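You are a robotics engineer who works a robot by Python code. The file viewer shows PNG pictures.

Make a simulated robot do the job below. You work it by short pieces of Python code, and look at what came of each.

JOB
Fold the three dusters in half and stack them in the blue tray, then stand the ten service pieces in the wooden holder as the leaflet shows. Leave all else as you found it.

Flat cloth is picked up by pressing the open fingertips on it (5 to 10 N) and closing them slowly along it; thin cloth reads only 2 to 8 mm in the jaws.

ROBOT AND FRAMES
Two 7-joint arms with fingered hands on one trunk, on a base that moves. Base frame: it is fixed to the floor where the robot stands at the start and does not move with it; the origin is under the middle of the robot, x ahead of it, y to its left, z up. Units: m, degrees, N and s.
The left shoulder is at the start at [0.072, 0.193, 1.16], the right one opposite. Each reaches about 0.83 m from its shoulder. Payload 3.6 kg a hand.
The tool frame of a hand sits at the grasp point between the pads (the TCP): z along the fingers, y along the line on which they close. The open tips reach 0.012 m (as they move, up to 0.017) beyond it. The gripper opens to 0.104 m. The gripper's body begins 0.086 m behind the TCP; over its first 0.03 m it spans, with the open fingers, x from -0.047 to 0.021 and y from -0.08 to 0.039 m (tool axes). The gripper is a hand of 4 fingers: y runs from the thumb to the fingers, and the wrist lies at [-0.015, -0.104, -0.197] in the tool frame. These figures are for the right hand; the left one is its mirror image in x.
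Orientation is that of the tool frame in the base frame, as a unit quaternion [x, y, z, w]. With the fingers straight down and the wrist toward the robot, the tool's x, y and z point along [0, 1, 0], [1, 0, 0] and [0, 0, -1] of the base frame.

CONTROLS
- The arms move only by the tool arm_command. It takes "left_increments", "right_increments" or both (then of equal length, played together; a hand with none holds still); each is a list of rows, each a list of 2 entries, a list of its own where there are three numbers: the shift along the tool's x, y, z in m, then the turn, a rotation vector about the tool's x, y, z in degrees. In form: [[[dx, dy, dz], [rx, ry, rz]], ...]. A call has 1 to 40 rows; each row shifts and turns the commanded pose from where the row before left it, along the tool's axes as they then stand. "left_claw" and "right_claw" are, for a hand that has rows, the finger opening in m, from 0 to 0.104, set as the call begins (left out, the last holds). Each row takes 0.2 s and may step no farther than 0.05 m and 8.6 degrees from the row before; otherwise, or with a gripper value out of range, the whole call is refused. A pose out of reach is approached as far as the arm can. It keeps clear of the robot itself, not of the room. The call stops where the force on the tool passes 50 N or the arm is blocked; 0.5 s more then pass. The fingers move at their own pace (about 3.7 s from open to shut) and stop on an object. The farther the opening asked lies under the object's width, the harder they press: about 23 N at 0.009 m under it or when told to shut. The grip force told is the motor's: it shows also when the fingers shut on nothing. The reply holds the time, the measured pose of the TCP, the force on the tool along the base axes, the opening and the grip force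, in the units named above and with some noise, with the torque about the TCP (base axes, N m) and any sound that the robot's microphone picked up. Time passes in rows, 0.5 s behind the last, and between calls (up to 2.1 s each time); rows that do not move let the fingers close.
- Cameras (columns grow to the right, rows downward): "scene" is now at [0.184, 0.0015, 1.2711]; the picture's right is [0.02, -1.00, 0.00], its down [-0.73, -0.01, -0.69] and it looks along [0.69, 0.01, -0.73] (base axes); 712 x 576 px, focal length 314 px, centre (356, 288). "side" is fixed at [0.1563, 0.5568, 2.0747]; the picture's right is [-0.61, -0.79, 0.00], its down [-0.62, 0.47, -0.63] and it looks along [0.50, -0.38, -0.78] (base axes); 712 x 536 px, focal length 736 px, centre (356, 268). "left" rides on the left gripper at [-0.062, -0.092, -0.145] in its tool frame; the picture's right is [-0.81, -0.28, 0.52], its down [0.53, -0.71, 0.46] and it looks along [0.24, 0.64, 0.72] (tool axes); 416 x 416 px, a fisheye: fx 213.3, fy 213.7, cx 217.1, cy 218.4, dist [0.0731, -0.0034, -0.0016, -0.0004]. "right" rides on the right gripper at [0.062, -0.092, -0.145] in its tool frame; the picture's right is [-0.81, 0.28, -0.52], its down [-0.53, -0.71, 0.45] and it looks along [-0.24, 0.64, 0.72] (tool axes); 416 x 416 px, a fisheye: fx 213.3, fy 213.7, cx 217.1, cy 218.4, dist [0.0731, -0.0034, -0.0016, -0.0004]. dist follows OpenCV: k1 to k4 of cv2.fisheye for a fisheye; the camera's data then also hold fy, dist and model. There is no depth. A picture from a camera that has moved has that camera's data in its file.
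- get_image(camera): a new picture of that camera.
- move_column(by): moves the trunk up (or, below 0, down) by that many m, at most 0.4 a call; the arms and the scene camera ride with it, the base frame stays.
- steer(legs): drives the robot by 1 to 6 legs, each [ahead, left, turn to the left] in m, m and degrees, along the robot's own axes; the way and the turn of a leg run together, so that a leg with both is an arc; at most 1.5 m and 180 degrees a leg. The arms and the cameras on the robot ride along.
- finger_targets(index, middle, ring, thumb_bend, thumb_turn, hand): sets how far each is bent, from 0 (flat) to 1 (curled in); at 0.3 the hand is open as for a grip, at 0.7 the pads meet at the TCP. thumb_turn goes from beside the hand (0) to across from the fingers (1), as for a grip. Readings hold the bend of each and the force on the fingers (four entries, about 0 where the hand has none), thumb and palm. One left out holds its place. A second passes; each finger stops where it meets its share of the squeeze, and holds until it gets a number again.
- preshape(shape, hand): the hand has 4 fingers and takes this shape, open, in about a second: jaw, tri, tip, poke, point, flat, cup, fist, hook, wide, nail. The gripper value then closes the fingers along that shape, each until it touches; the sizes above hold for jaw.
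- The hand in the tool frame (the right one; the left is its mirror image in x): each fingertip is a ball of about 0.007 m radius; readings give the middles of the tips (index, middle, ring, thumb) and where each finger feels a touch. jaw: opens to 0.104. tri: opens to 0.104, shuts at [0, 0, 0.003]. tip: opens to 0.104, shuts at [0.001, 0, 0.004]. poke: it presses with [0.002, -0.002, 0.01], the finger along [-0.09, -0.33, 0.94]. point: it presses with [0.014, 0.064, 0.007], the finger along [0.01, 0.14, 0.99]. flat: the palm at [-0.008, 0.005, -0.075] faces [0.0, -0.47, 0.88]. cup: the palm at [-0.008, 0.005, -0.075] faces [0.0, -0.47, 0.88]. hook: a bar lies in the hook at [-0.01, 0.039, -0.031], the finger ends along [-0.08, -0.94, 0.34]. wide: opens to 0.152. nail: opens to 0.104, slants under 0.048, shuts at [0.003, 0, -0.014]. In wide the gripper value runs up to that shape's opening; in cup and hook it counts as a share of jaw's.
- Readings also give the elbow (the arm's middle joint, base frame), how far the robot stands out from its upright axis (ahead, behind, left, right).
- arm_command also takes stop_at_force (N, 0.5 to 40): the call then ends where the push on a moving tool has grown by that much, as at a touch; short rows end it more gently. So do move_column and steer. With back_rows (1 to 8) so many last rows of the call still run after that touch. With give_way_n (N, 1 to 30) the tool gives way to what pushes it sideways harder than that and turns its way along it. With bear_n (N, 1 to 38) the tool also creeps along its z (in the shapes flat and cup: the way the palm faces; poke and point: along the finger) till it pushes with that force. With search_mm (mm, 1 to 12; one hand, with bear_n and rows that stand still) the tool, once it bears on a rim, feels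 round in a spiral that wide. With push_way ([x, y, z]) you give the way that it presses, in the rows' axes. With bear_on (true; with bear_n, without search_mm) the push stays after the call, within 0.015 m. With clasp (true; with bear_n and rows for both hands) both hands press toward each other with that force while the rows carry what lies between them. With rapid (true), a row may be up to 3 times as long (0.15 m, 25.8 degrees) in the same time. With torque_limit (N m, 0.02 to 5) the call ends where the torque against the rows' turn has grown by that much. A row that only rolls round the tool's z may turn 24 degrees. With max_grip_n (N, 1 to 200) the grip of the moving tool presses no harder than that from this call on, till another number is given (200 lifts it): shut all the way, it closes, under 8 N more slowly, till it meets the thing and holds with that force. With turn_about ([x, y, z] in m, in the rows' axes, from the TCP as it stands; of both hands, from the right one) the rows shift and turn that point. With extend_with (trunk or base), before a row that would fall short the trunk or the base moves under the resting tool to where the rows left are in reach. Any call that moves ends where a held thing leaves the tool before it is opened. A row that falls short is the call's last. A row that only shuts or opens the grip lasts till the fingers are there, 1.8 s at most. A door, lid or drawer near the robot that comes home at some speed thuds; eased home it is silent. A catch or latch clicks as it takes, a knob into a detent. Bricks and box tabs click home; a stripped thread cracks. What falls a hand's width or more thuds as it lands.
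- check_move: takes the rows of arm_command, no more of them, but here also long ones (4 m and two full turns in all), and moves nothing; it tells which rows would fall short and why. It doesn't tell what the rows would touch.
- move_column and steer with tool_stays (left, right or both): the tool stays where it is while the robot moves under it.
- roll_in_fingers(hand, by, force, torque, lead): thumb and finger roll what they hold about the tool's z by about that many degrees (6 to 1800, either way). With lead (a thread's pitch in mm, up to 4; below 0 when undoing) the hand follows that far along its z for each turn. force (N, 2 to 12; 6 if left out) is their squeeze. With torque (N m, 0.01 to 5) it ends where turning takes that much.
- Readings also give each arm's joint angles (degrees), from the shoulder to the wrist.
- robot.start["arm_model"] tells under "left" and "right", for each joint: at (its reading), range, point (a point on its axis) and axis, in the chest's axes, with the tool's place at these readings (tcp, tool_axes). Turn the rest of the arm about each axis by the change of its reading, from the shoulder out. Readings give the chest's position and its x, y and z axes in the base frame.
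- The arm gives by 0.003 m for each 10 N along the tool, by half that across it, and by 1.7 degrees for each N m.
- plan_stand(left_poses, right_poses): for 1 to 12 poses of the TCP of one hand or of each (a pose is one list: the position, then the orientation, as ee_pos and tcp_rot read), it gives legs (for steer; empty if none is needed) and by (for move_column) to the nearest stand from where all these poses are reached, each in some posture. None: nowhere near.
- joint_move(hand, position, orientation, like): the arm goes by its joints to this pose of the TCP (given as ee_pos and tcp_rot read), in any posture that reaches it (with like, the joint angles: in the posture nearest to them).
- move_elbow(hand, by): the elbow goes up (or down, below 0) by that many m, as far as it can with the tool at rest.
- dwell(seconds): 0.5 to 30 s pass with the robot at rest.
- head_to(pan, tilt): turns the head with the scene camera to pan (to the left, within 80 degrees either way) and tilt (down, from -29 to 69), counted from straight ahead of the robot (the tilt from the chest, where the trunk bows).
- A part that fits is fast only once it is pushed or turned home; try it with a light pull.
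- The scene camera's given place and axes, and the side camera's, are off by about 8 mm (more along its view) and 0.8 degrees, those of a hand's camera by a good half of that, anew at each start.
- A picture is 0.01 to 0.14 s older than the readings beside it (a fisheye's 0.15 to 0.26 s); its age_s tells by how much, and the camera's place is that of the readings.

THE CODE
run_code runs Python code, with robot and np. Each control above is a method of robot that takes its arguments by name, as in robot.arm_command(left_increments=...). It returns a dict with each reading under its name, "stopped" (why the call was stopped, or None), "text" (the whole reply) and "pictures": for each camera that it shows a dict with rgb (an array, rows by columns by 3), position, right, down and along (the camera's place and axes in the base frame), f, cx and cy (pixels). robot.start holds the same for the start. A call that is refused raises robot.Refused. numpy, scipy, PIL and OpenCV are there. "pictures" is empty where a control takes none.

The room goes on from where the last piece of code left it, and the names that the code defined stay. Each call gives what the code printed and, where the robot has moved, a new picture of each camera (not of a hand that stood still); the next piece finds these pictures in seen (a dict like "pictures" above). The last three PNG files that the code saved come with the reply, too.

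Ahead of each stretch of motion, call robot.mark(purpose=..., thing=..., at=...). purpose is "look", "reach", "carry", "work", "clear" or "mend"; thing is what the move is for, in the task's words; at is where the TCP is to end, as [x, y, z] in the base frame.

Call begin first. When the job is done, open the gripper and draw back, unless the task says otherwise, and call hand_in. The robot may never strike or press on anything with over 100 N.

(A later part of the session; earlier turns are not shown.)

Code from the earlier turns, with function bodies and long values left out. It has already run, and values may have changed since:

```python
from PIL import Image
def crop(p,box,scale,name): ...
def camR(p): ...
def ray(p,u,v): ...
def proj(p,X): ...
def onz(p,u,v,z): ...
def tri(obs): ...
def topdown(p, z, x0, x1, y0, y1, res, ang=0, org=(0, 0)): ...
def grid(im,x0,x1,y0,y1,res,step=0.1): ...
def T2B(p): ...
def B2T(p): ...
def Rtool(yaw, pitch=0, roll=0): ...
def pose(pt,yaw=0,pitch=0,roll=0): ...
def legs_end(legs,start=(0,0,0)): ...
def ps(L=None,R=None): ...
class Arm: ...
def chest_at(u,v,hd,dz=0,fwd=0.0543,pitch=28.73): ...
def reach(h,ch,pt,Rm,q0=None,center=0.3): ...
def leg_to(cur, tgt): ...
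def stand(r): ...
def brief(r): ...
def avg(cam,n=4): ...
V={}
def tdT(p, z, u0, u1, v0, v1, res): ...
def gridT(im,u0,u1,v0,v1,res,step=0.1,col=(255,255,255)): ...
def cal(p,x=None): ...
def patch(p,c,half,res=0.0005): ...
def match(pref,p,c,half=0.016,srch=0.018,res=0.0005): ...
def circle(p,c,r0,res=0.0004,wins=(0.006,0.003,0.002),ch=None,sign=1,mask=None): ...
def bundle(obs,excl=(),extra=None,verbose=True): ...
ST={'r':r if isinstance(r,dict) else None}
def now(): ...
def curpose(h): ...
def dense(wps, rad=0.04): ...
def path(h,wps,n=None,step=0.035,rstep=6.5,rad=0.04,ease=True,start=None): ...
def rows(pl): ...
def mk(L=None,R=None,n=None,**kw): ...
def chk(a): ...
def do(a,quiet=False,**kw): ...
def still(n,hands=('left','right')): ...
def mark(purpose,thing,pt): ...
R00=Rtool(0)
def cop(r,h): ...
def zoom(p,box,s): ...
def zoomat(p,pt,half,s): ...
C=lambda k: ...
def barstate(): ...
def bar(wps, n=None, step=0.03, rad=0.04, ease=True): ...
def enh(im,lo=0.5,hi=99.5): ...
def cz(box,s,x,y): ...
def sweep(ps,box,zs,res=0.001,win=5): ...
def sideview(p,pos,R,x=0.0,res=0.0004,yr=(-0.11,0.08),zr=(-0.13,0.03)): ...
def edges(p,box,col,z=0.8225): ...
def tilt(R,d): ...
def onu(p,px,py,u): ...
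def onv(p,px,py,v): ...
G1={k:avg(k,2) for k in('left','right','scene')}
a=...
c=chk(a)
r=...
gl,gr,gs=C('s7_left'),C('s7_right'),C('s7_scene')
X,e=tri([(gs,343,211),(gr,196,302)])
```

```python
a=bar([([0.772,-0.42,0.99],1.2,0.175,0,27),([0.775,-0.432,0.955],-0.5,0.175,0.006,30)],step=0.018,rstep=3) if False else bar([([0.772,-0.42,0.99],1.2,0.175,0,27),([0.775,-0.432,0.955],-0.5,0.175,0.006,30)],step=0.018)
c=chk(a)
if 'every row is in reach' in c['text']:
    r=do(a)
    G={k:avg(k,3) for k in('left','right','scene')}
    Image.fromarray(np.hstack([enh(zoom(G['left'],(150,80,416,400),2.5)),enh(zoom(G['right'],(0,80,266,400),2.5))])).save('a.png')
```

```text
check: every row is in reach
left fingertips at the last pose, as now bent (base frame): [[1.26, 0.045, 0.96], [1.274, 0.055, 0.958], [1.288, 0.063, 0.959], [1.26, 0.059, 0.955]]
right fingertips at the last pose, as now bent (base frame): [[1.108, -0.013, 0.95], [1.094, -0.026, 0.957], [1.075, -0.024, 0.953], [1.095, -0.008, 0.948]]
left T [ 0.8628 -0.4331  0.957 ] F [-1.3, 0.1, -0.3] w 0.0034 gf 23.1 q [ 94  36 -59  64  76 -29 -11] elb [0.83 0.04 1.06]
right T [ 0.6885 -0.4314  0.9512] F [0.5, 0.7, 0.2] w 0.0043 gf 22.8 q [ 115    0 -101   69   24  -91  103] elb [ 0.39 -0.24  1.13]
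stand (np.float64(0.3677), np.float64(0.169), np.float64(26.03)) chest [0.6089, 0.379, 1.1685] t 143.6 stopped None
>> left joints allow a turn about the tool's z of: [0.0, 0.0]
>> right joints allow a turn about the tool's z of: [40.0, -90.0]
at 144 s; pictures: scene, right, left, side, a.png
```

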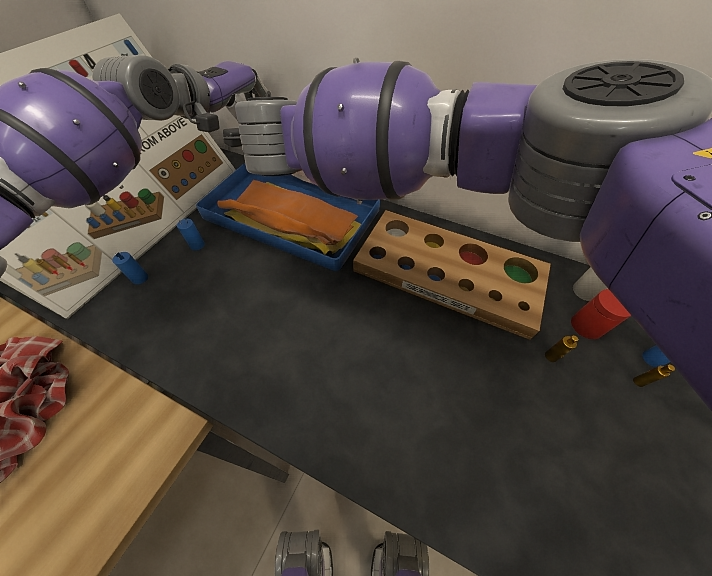

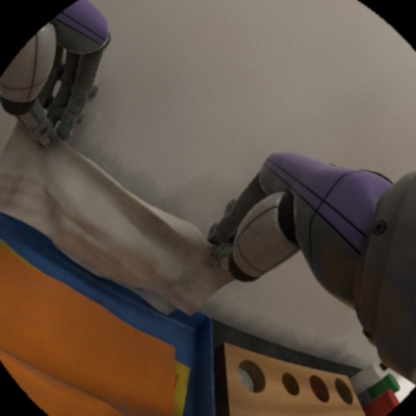

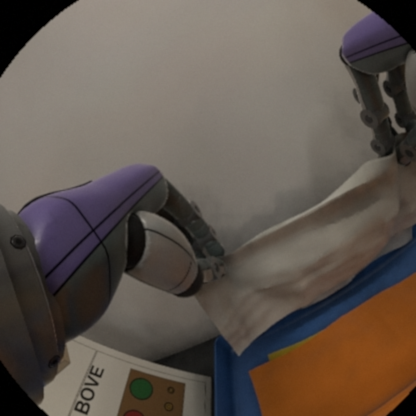

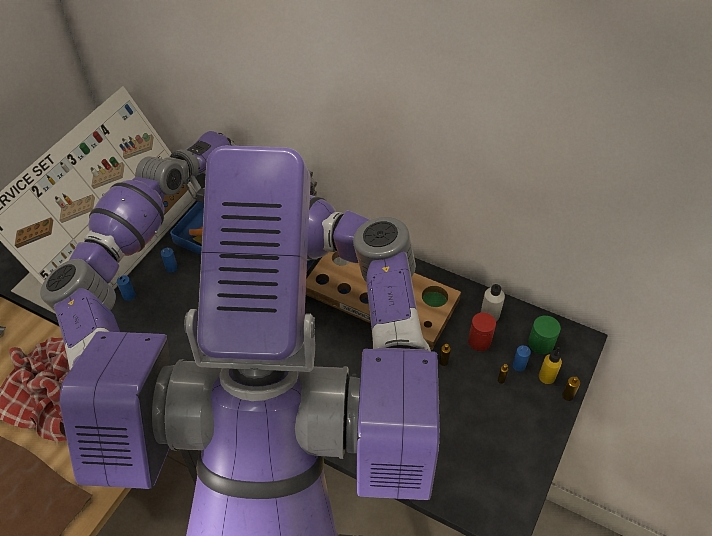

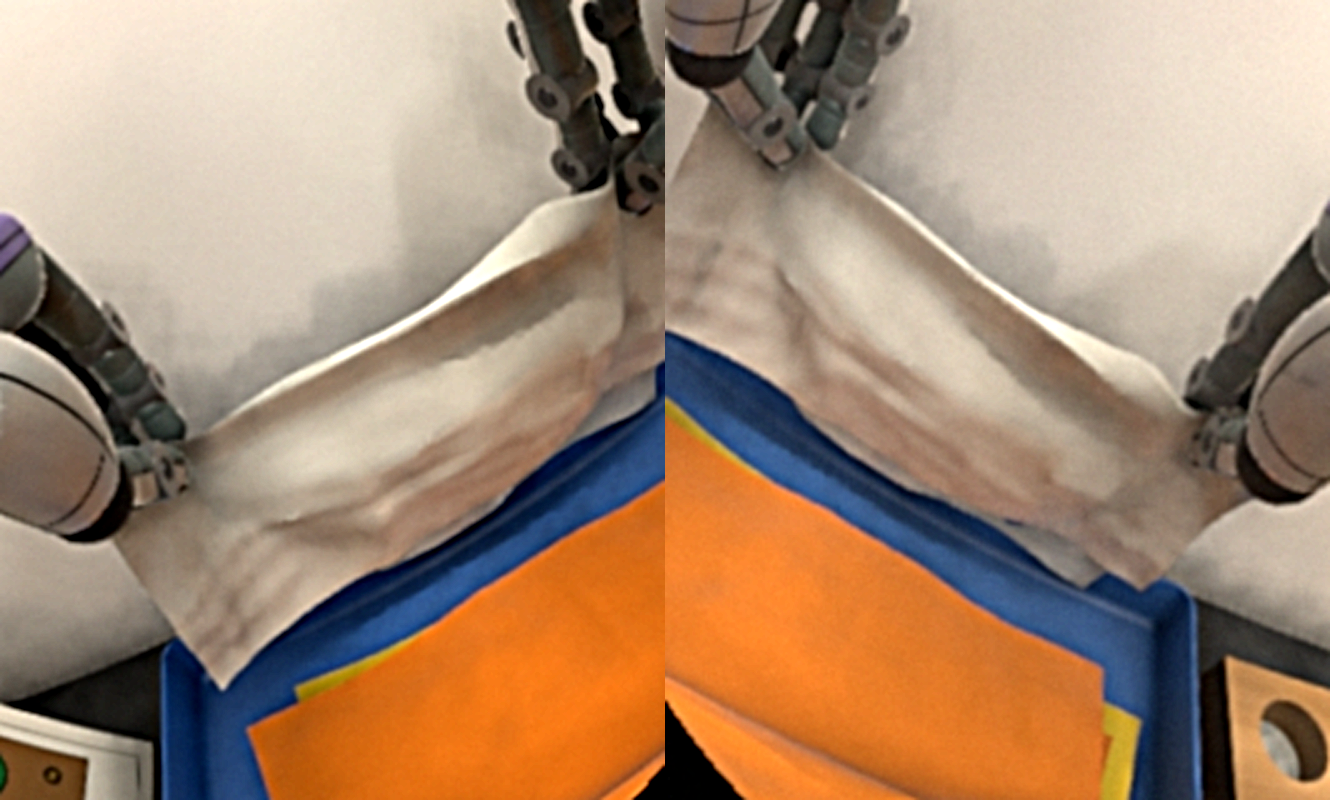

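```python
mark('carry','white duster',[0.863,-0.324,0.864])
a=bar([([0.775,-0.426,0.93],-3,0.175,0.008,30),([0.775,-0.41,0.917],-3,0.175,0.008,30),([0.775,-0.372,0.903],-1.5,0.175,0.006,29),([0.775,-0.338,0.882],0.5,0.175,0.002,27),([0.775,-0.325,0.862],1.2,0.175,-0.002,26)],step=0.012,rad=0.02)
c=chk(a)
if 'every row is in reach' in c['text']:
    r=do(a)
    G={k:avg(k,3) for k in('left','right','scene')}
    Image.fromarray(np.hstack([enh(zoom(G['left'],(150,80,416,360),2.5)),enh(zoom(G['right'],(0,80,266,360),2.5))])).save('a.png')
```

```text
check: every row is in reach
left fingertips at the last pose, as now bent (base frame): [[1.216, 0.145, 0.863], [1.23, 0.156, 0.861], [1.244, 0.164, 0.862], [1.215, 0.159, 0.859]]
right fingertips at the last pose, as now bent (base frame): [[1.066, 0.083, 0.861], [1.053, 0.069, 0.868], [1.033, 0.071, 0.864], [1.052, 0.087, 0.861]]
left T [ 0.8619 -0.3233  0.8609] F [-1.3, -0.4, -0.4] w 0.0034 gf 22.7 q [ 76  52 -58  86  59 -22   8] elb [0.86 0.14 1.03]
right T [ 0.6872 -0.3275  0.8626] F [0.7, 0.4, 0.0] w 0.0043 gf 23.4 q [  96   -2  -94   79    8 -103  105] elb [ 0.39 -0.22  1.04]
stand (np.float64(0.3677), np.float64(0.169), np.float64(26.03)) chest [0.6088, 0.3789, 1.1687] t 148.1 stopped None
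>> left joints allow a turn about the tool's z of: [0.0, -50.0]
>> right joints allow a turn about the tool's z of: [50.0, -110.0]
at 148 s; pictures: scene, right, left, side, a.png
```

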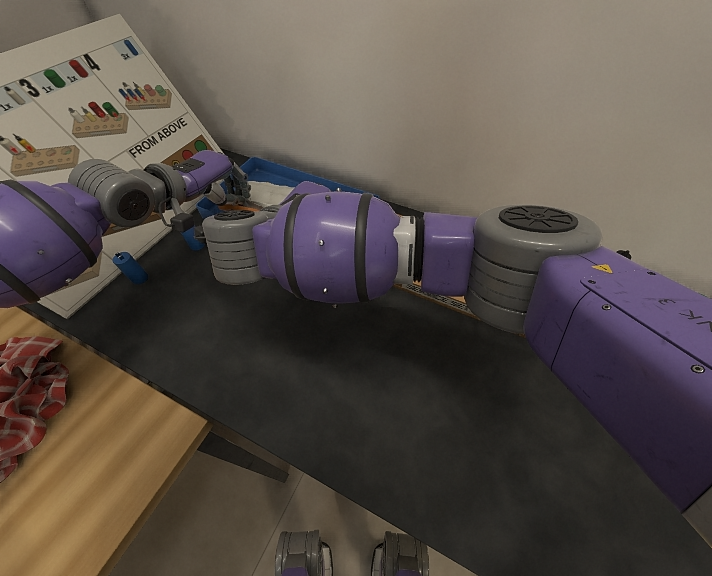

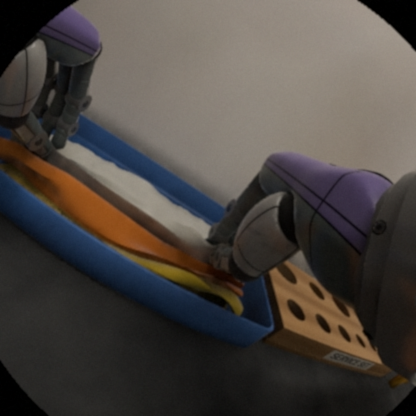

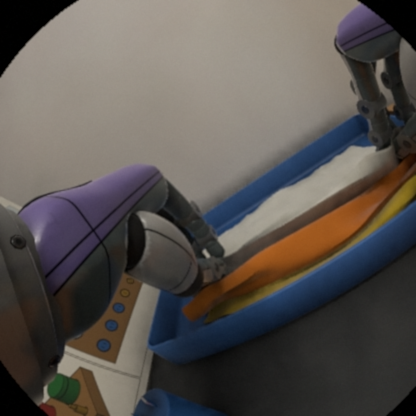

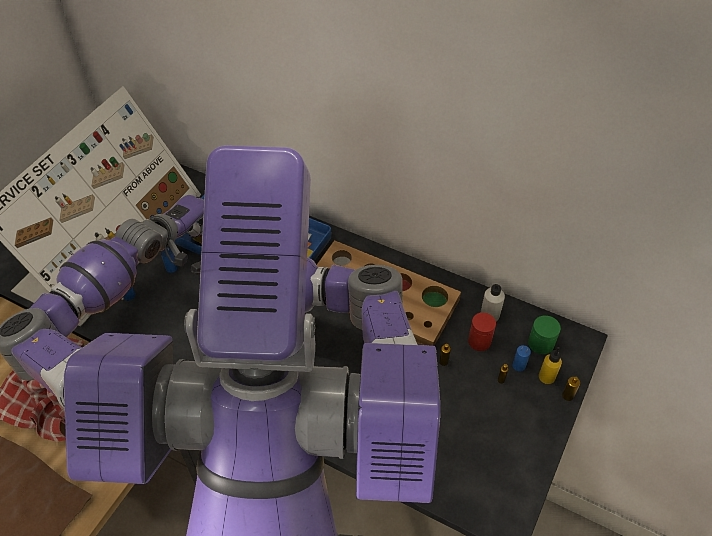

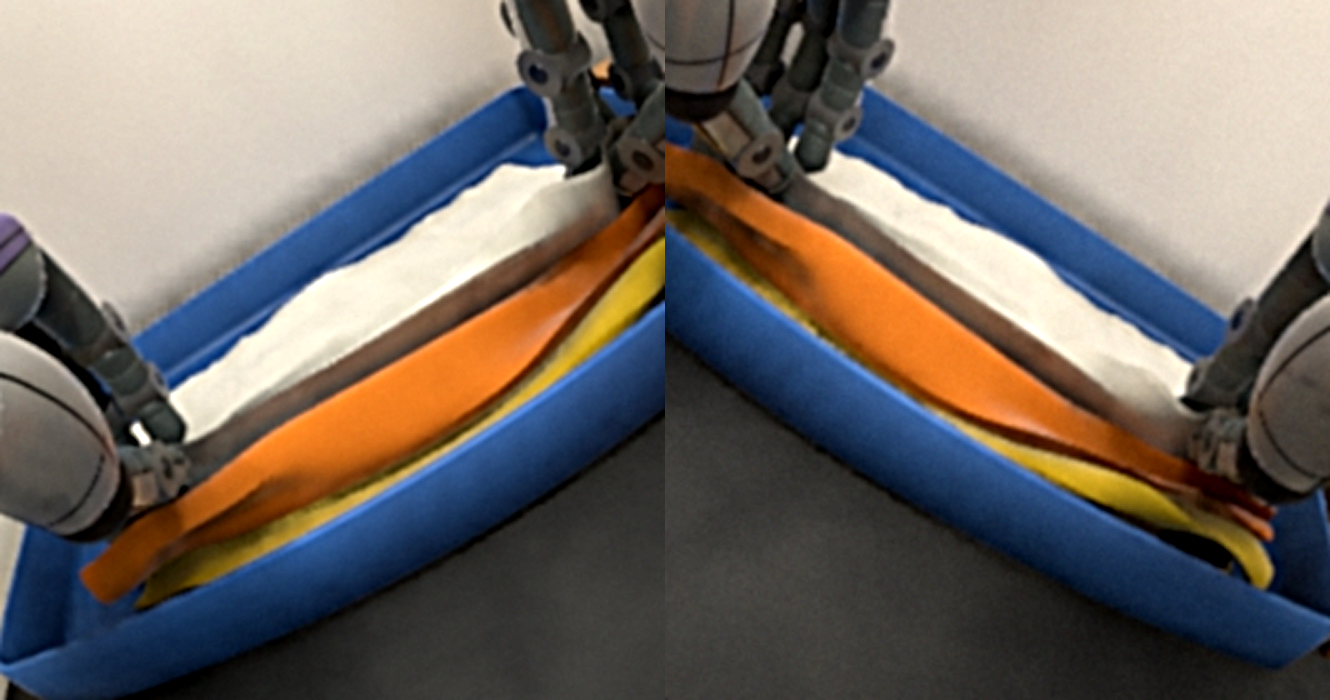

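```python
a=bar([([0.775,-0.315,0.862],1.2,0.175,-0.002,26)],n=3,ease=False); r=do(a,quiet=True); print(r['stopped'],r['left_wrist_force'],r['right_wrist_force'])
mark('clear','white duster',[0.85,-0.24,0.95])
a=bar([([0.775,-0.316,0.871],1.2,0.175,0,26)],n=4,ease=False)
r=do(a,left_claw=0.022,right_claw=0.022,quiet=True); print(r['stopped'],r['left_wrist_force'],r['right_wrist_force'])
a=bar([([0.775,-0.282,0.876],1.2,0.175,0,24),([0.77,-0.268,0.915],1.2,0.178,0,17),([0.755,-0.265,0.965],3,0.182,0,8)],step=0.016,rad=0.015)
c=chk(a)
r=do(a)
G={k:avg(k,4) for k in('left','right','scene')}
Image.fromarray(np.hstack([enh(zoom(G['left'],(190,110,416,350),3)),enh(zoom(G['right'],(0,110,226,350),3))])).save('a.png')
a=(0.60,0.95,-0.46,-0.26,0.0007)
Image.fromarray(np.hstack([gridT(enh(tdT(cal(G[k]),0.84,*a)),*a,0.025) for k in('left','right')])).save('b.png')
```

```text
None [-1.4, -0.1, -0.4] [0.8, 0.4, -0.1]
None [-0.3, 0.2, -0.3] [-0.4, 0.2, 0.0]
check: every row is in reach
left fingertips at the last pose, as now bent (base frame): [[1.179, 0.189, 0.963], [1.194, 0.196, 0.963], [1.209, 0.205, 0.967], [1.168, 0.225, 0.959]]
right fingertips at the last pose, as now bent (base frame): [[1.026, 0.114, 0.964], [1.011, 0.106, 0.963], [0.996, 0.098, 0.968], [1.004, 0.144, 0.959]]
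left T [ 0.8454 -0.2606  0.9648] F [-0.1, 0.4, -0.1] w 0.0223 gf 0.1 q [ 90  59 -55 102  66 -59  16] elb [0.88 0.15 1.09]
right T [ 0.6636 -0.2694  0.9651] F [-0.4, 0.2, -0.2] w 0.0226 gf 0.0 q [ 111    3  -84   97   39 -112  104] elb [ 0.37 -0.25  1.12]
stand (np.float64(0.3677), np.float64(0.169), np.float64(26.03)) chest [0.6087, 0.3791, 1.1691] t 153.0 stopped None
>> left joints allow a turn about the tool's z of: [120.0, -60.0]
>> right joints allow a turn about the tool's z of: [70.0, -200.0]
at 153 s; pictures: scene, right, left, side, a.png, b.png
```

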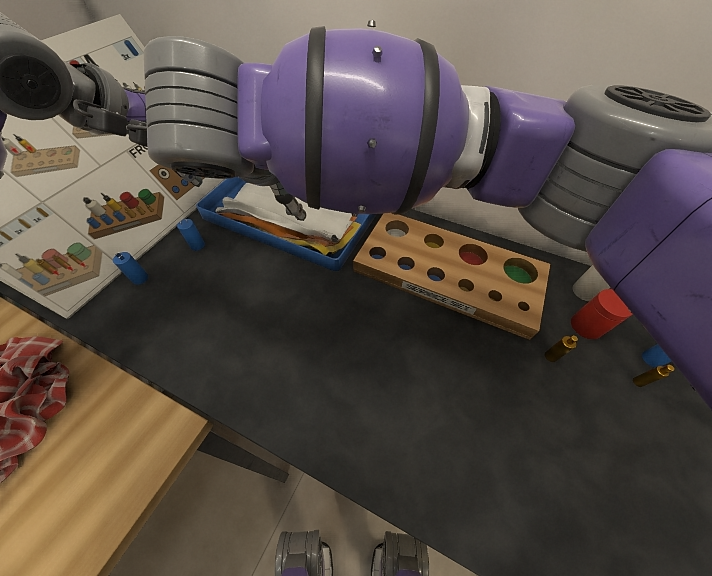

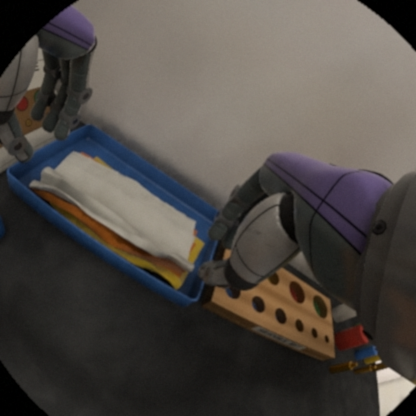

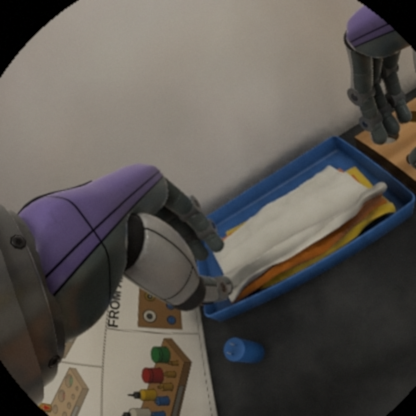

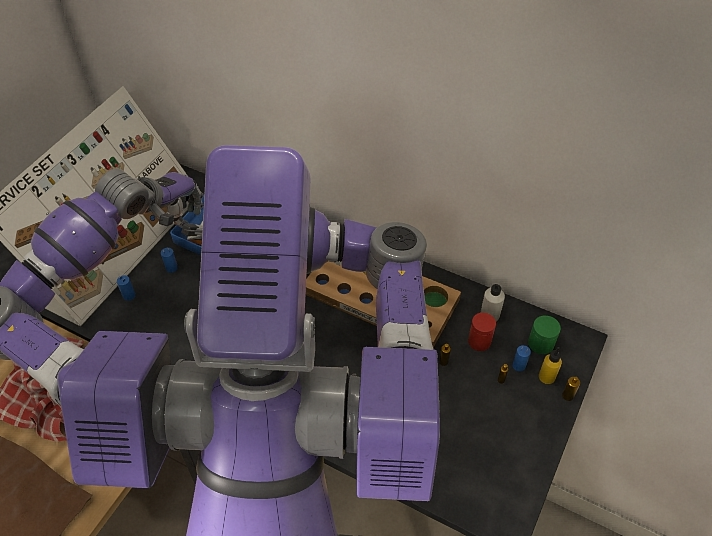

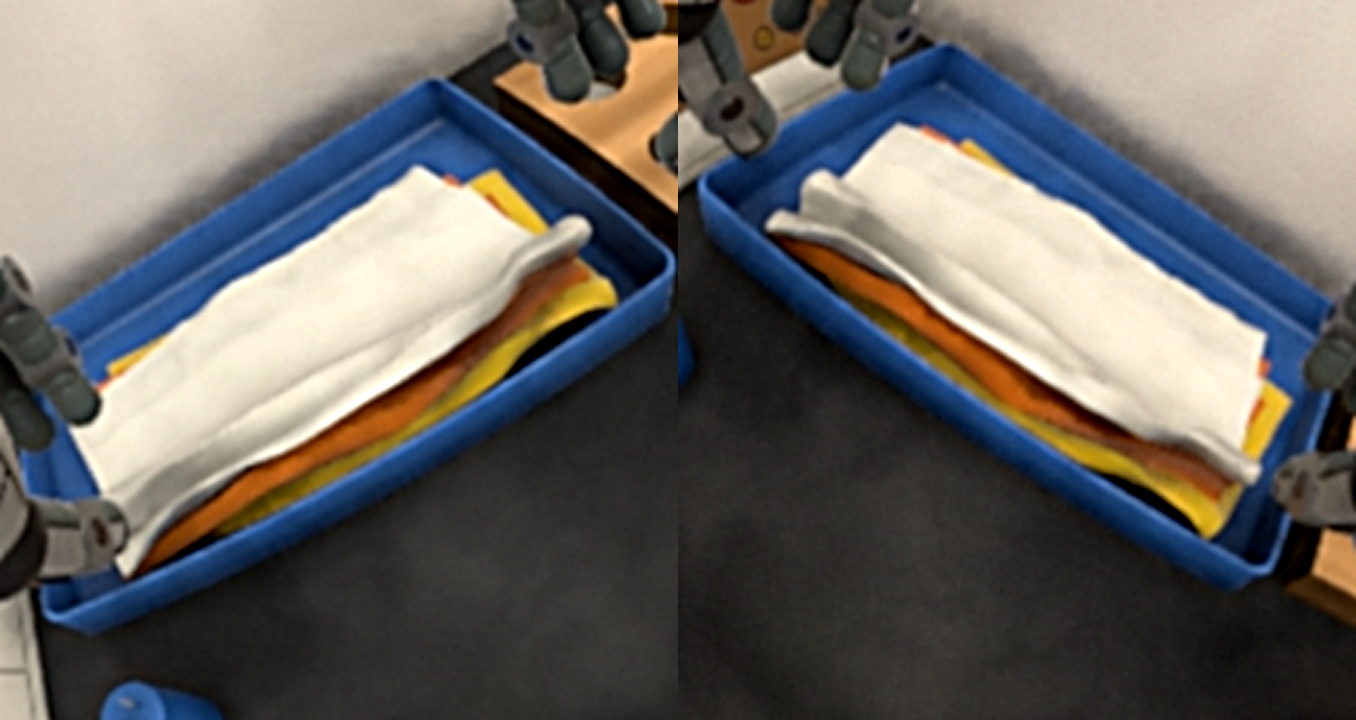

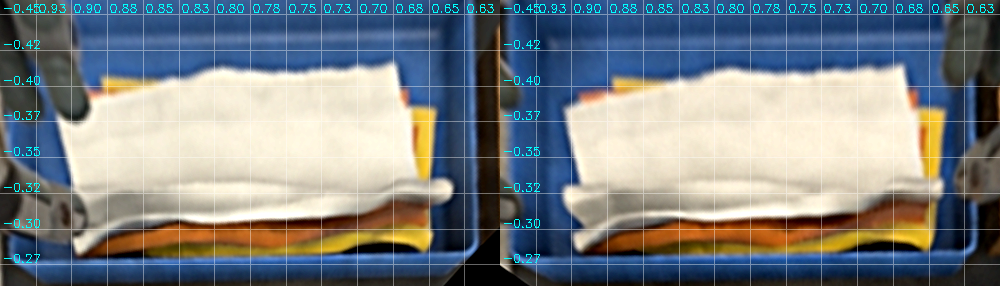

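```python
G={k:avg(k,8) for k in('left','right','scene')}; gl,gr,gs=[cal(G[k]) for k in('left','right','scene')]
Image.fromarray(enh(zoom(G['scene'],(195,170,385,280),7))).save('a.png')
Image.fromarray(np.hstack([enh(zoom(G['left'],(320,150,416,246),7)),enh(zoom(G['right'],(125,205,221,301),7))])).save('b.png')
Image.fromarray(np.hstack([enh(zoom(G['left'],(200,220,296,316),7)),enh(zoom(G['right'],(20,140,116,236),7))])).save('c.png')
```

```text
at 153 s; pictures: a.png, b.png, c.png
```

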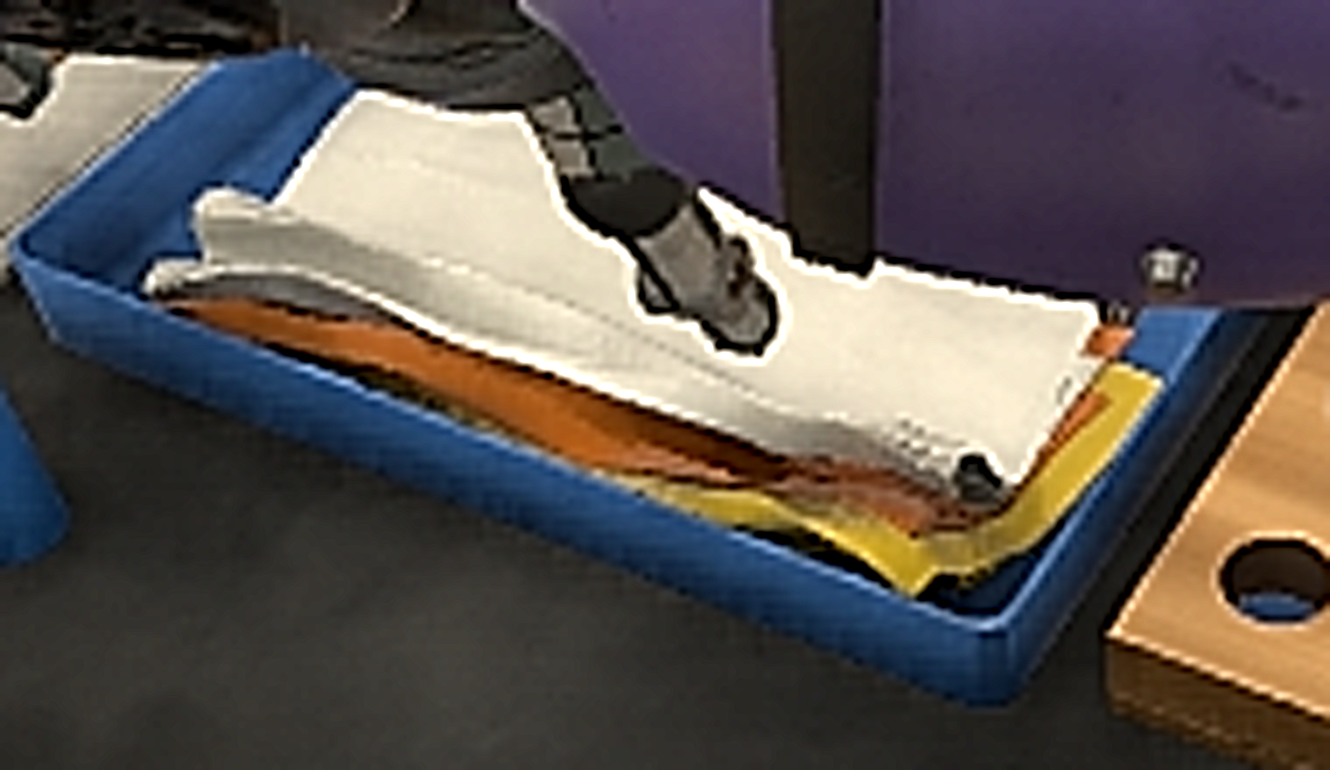

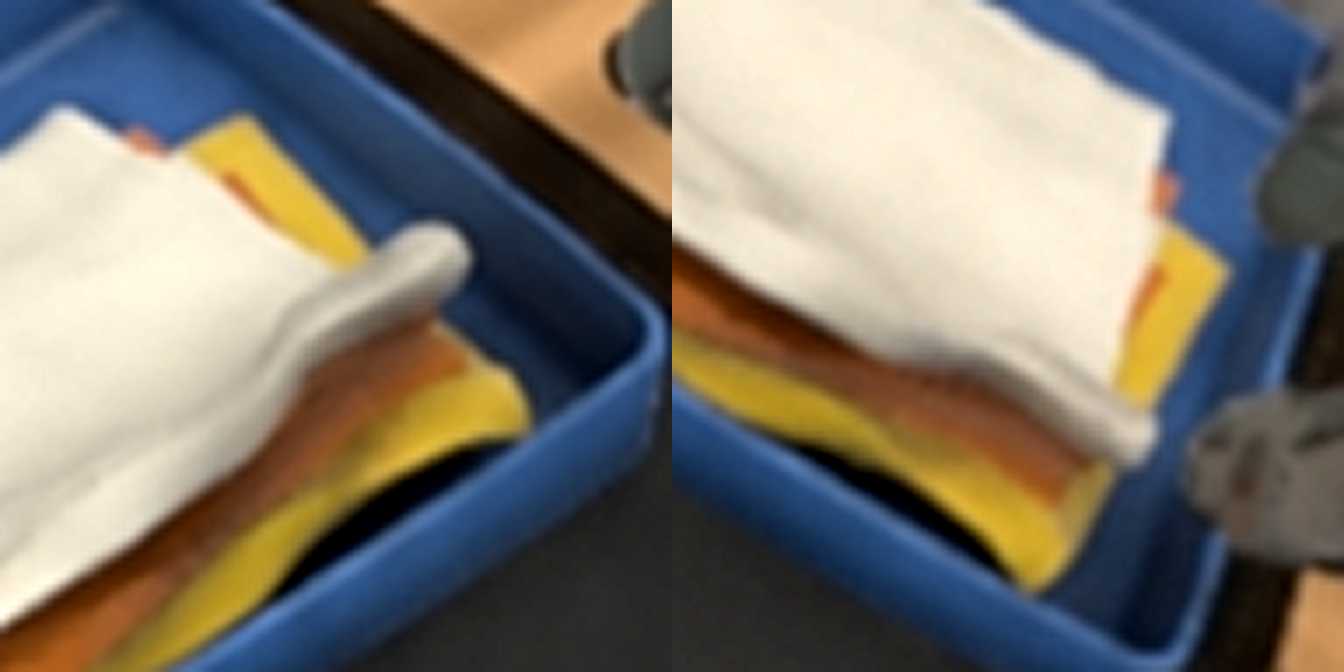

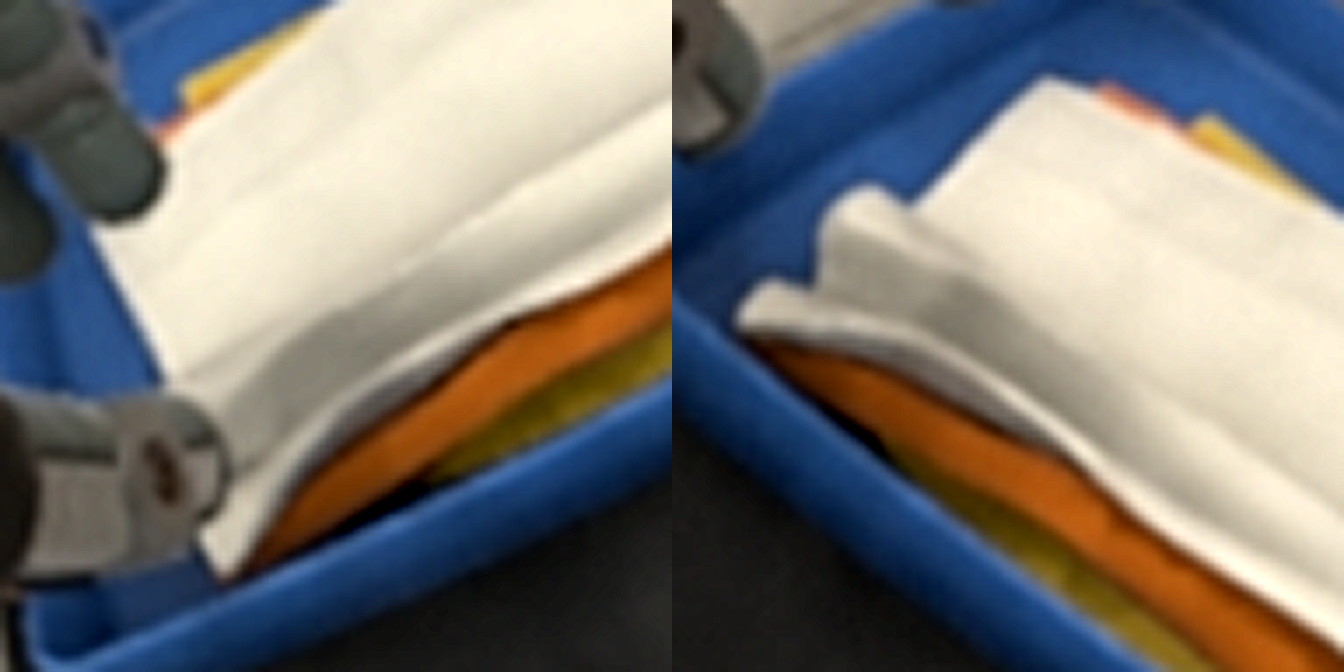

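```python
BS=(195,170)
F={'white fold R':[(gl,*cz((320,150),7,452,240)),(gr,*cz((125,205),7,1148-672,437)),(gs,*cz(BS,7,970,455))],
'white top corner R':[(gl,*cz((320,150),7,62,106)),(gr,*cz((125,205),7,1170-672,115)),(gs,*cz(BS,7,1097,305))],
'yellow fold R':[(gl,*cz((320,150),7,530,430)),(gr,*cz((125,205),7,1035-672,592)),(gs,*cz(BS,7,912,595))],
'yellow corner R':[(gl,*cz((320,150),7,245,116)),(gr,*cz((125,205),7,1230-672,270))],
'white lip L':[(gl,*cz((200,220),7,215,570)),(gr,*cz((20,140),7,745-672,310)),(gs,*cz(BS,7,150,280))],
'white pleat L':[(gr,*cz((20,140),7,850-672,192)),(gs,*cz(BS,7,208,193))],
'white top corner L':[(gr,*cz((20,140),7,1040-672,78)),(gs,*cz(BS,7,358,90))],
'tray corner nr':[(gl,*cz((320,150),7,655,335)),(gr,*cz((125,205),7,1170-672,665)),(gs,*cz(BS,7,995,628))]}
for k,o in F.items():
    X,e=tri(o); print(k,B2T(X),e)
print('white lower corner R',B2T(onz(gs,*cz(BS,7,1092,362),0.836)))
```

```text
white fold R [ 0.6503 -0.3095  0.8687] [array([-0.2, -1.2]), array([-0.6, -0. ]), array([-0.2,  0.5])]
white top corner R [ 0.6695 -0.419   0.8318] [array([2.3, 1.3]), array([-2.2,  0.5]), array([ 1.3, -3.1])]
yellow fold R [ 0.6527 -0.2831  0.8436] [array([ 0.5, -1.1]), array([-1.2, -0.3]), array([0.1, 0.2])]
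yellow corner R [ 0.6297 -0.4106  0.8096] [array([0., 0.]), array([ 0. , -0.1])]
white lip L [ 0.8935 -0.283   0.8463] [array([ 0.3, -1.6]), array([-1.5, -0.1]), array([0.1, 0.5])]
white pleat L [ 0.8935 -0.3125  0.8565] [array([-0.5,  0.4]), array([ 0.3, -0.3])]
white top corner L [ 0.9087 -0.3866  0.8358] [array([ 0.1, -0. ]), array([-0.,  0.])]
tray corner nr [ 0.626  -0.2794  0.8513] [array([ 1. , -0.4]), array([-1.6, -0.2]), array([ 0.6, -0.5])]
white lower corner R [ 0.656  -0.3844  0.836 ]
at 153 s; pictures: none, as the robot has not moved
```

```python
mark('work','white duster',[0.682,-0.322,0.845])
R5=Rtool(1.2,6)
a=mk(R=[([0.688,-0.345,0.905],R5),([0.69,-0.348,0.856],R5)],n=7,rad=0.03)
r=do(a,right_claw=0.0,quiet=True); print(r['stopped'],r['right_wrist_force'])
r=do(mk(R=[([0.69,-0.348,0.838],R5)],n=6,ease=False),stop_at_force=1.5)
G1={k:avg(k,2) for k in('left','right')}
p=curpose('right')[0]
r=do(mk(R=[(p+[-0.008,0.022,0.0005],None)],n=7,ease=False),stop_at_force=7)
G={k:avg(k,2) for k in('left','right')}
Image.fromarray(np.hstack([enh(zoom(g['left'],(280,120,416,260),5)) for g in(G1,G)])).save('a.png')
```

```text
None [-0.4, 0.1, 0.0]
left T [ 0.8451 -0.2606  0.9647] F [0.0, 0.3, -0.3] w 0.0223 gf 0.1 q [ 91  59 -55 102  66 -59  16] elb [0.88 0.15 1.09]
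right T [ 0.69   -0.3478  0.8413] F [-0.2, 0.0, 0.8] w 0.0 gf 22.7 q [103   0 -92  70  33 -89 100] elb [ 0.39 -0.23  1.07]
stand (np.float64(0.3678), np.float64(0.169), np.float64(26.03)) chest [0.609, 0.3788, 1.1675] t 156.9 stopped stopped in row 6 (right hand): the force on the tool changed by as much as was asked; the commanded pose now lies on the row's line, as far along as the tool got
>> right joints allow a turn about the tool's z of: [40.0, -130.0]
>> stopped in row 6 (right hand): the force on the tool changed by as much as was asked; the commanded pose now lies on the row's line, as far along as the tool got
left T [ 0.8451 -0.2606  0.9647] F [-0.2, 0.3, -0.1] w 0.0223 gf 0.0 q [ 91  59 -55 102  66 -59  16] elb [0.88 0.15 1.09]
right T [ 0.682  -0.3257  0.8416] F [-0.2, -0.1, 0.2] w 0.0 gf 23.4 q [102   1 -92  77  32 -93 103] elb [ 0.38 -0.24  1.07]
stand (np.float64(0.3677), np.float64(0.169), np.float64(26.03)) chest [0.609, 0.3788, 1.1675] t 158.9 stopped None
>> right joints allow a turn about the tool's z of: [50.0, -140.0]
at 159 s; pictures: scene, right, side, a.png
```

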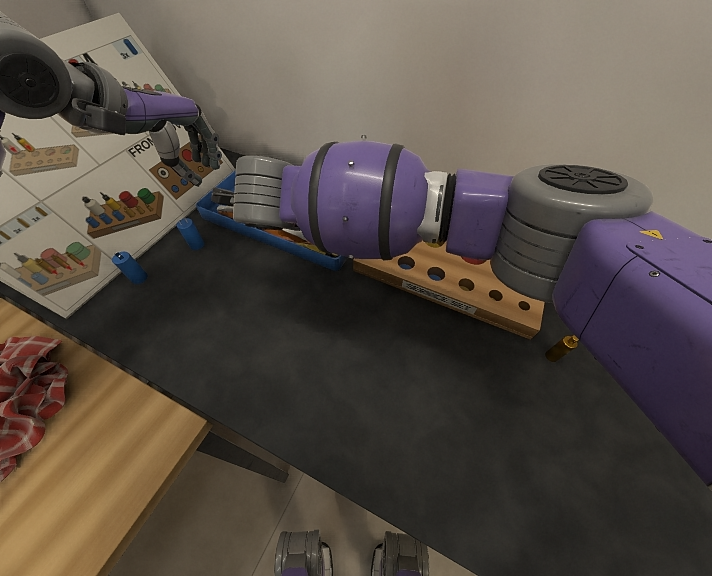

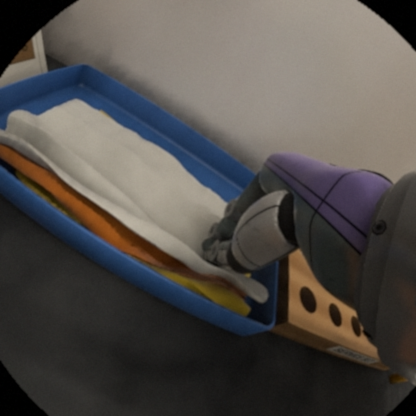

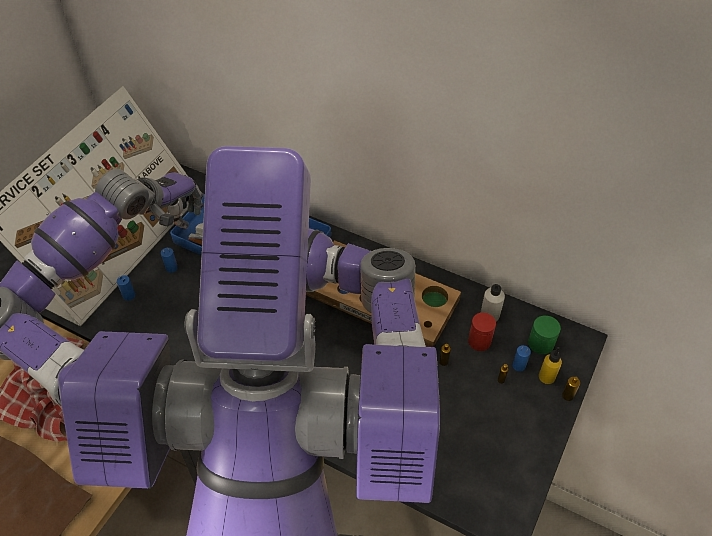

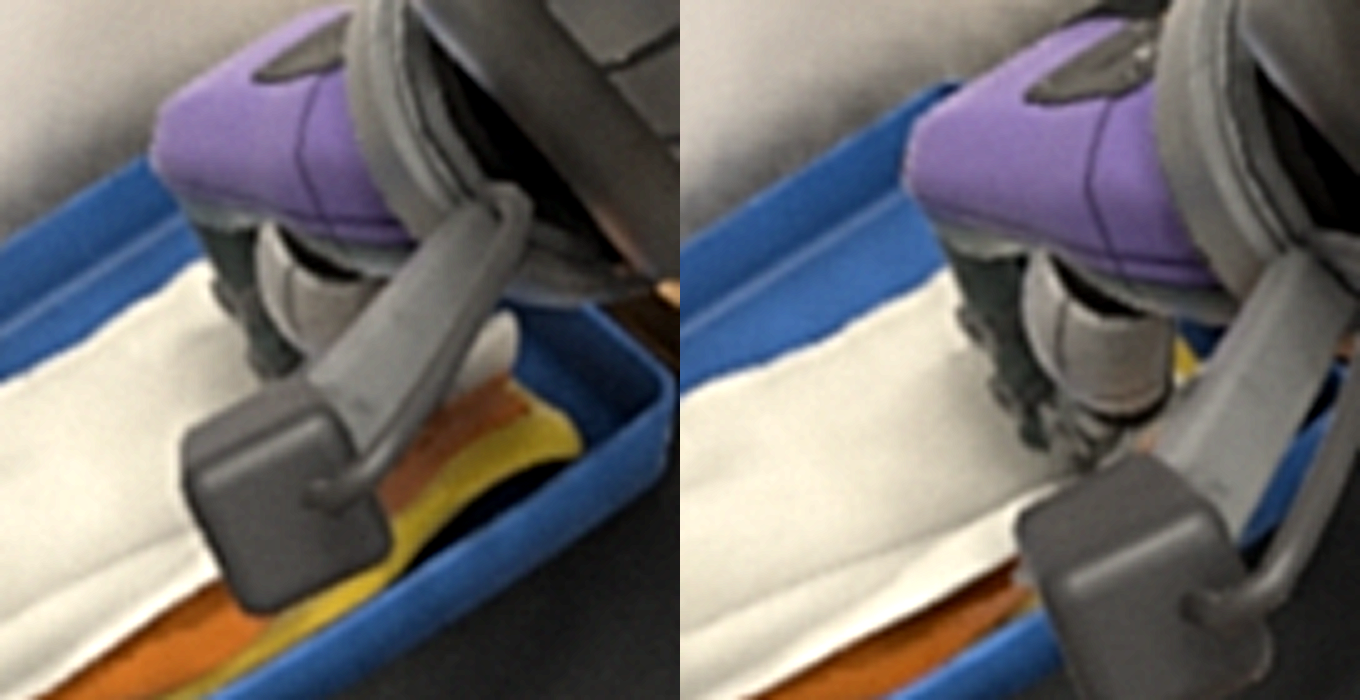

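```python
mark('clear','white duster',[0.62,-0.27,0.98])
a=mk(R=[([0.682,-0.327,0.905],R5),([0.645,-0.285,0.975],Rtool(5,5))],n=7,rad=0.03)
r=do(a,right_claw=0.03)
G={k:avg(k,8) for k in('left','right','scene')}; gl,gr,gs=[cal(G[k]) for k in('left','right','scene')]
Image.fromarray(enh(zoom(G['scene'],(195,170,385,280),7))).save('a.png')
Image.fromarray(np.hstack([enh(zoom(G['left'],(190,110,416,350),3)),enh(zoom(G['right'],(0,110,226,350),3))])).save('b.png')
a=(0.60,0.95,-0.46,-0.26,0.0007)
Image.fromarray(np.hstack([gridT(enh(tdT(cal(G[k]),0.836,*a)),*a,0.025) for k in('left','right')])).save('c.png')
```

```text
left T [ 0.845  -0.2607  0.9644] F [-0.1, 0.2, 0.0] w 0.0223 gf 0.1 q [ 91  59 -55 102  66 -59  16] elb [0.88 0.15 1.09]
right T [ 0.645  -0.2854  0.974 ] F [-0.6, 0.0, 0.2] w 0.0276 gf 0.1 q [ 118    9  -89   99   50 -105  105] elb [ 0.35 -0.27  1.16]
stand (np.float64(0.3677), np.float64(0.169), np.float64(26.03)) chest [0.6091, 0.3788, 1.1675] t 160.8 stopped None
>> right joints allow a turn about the tool's z of: [90.0, -190.0]
at 161 s; pictures: scene, right, side, a.png, b.png, c.png
```

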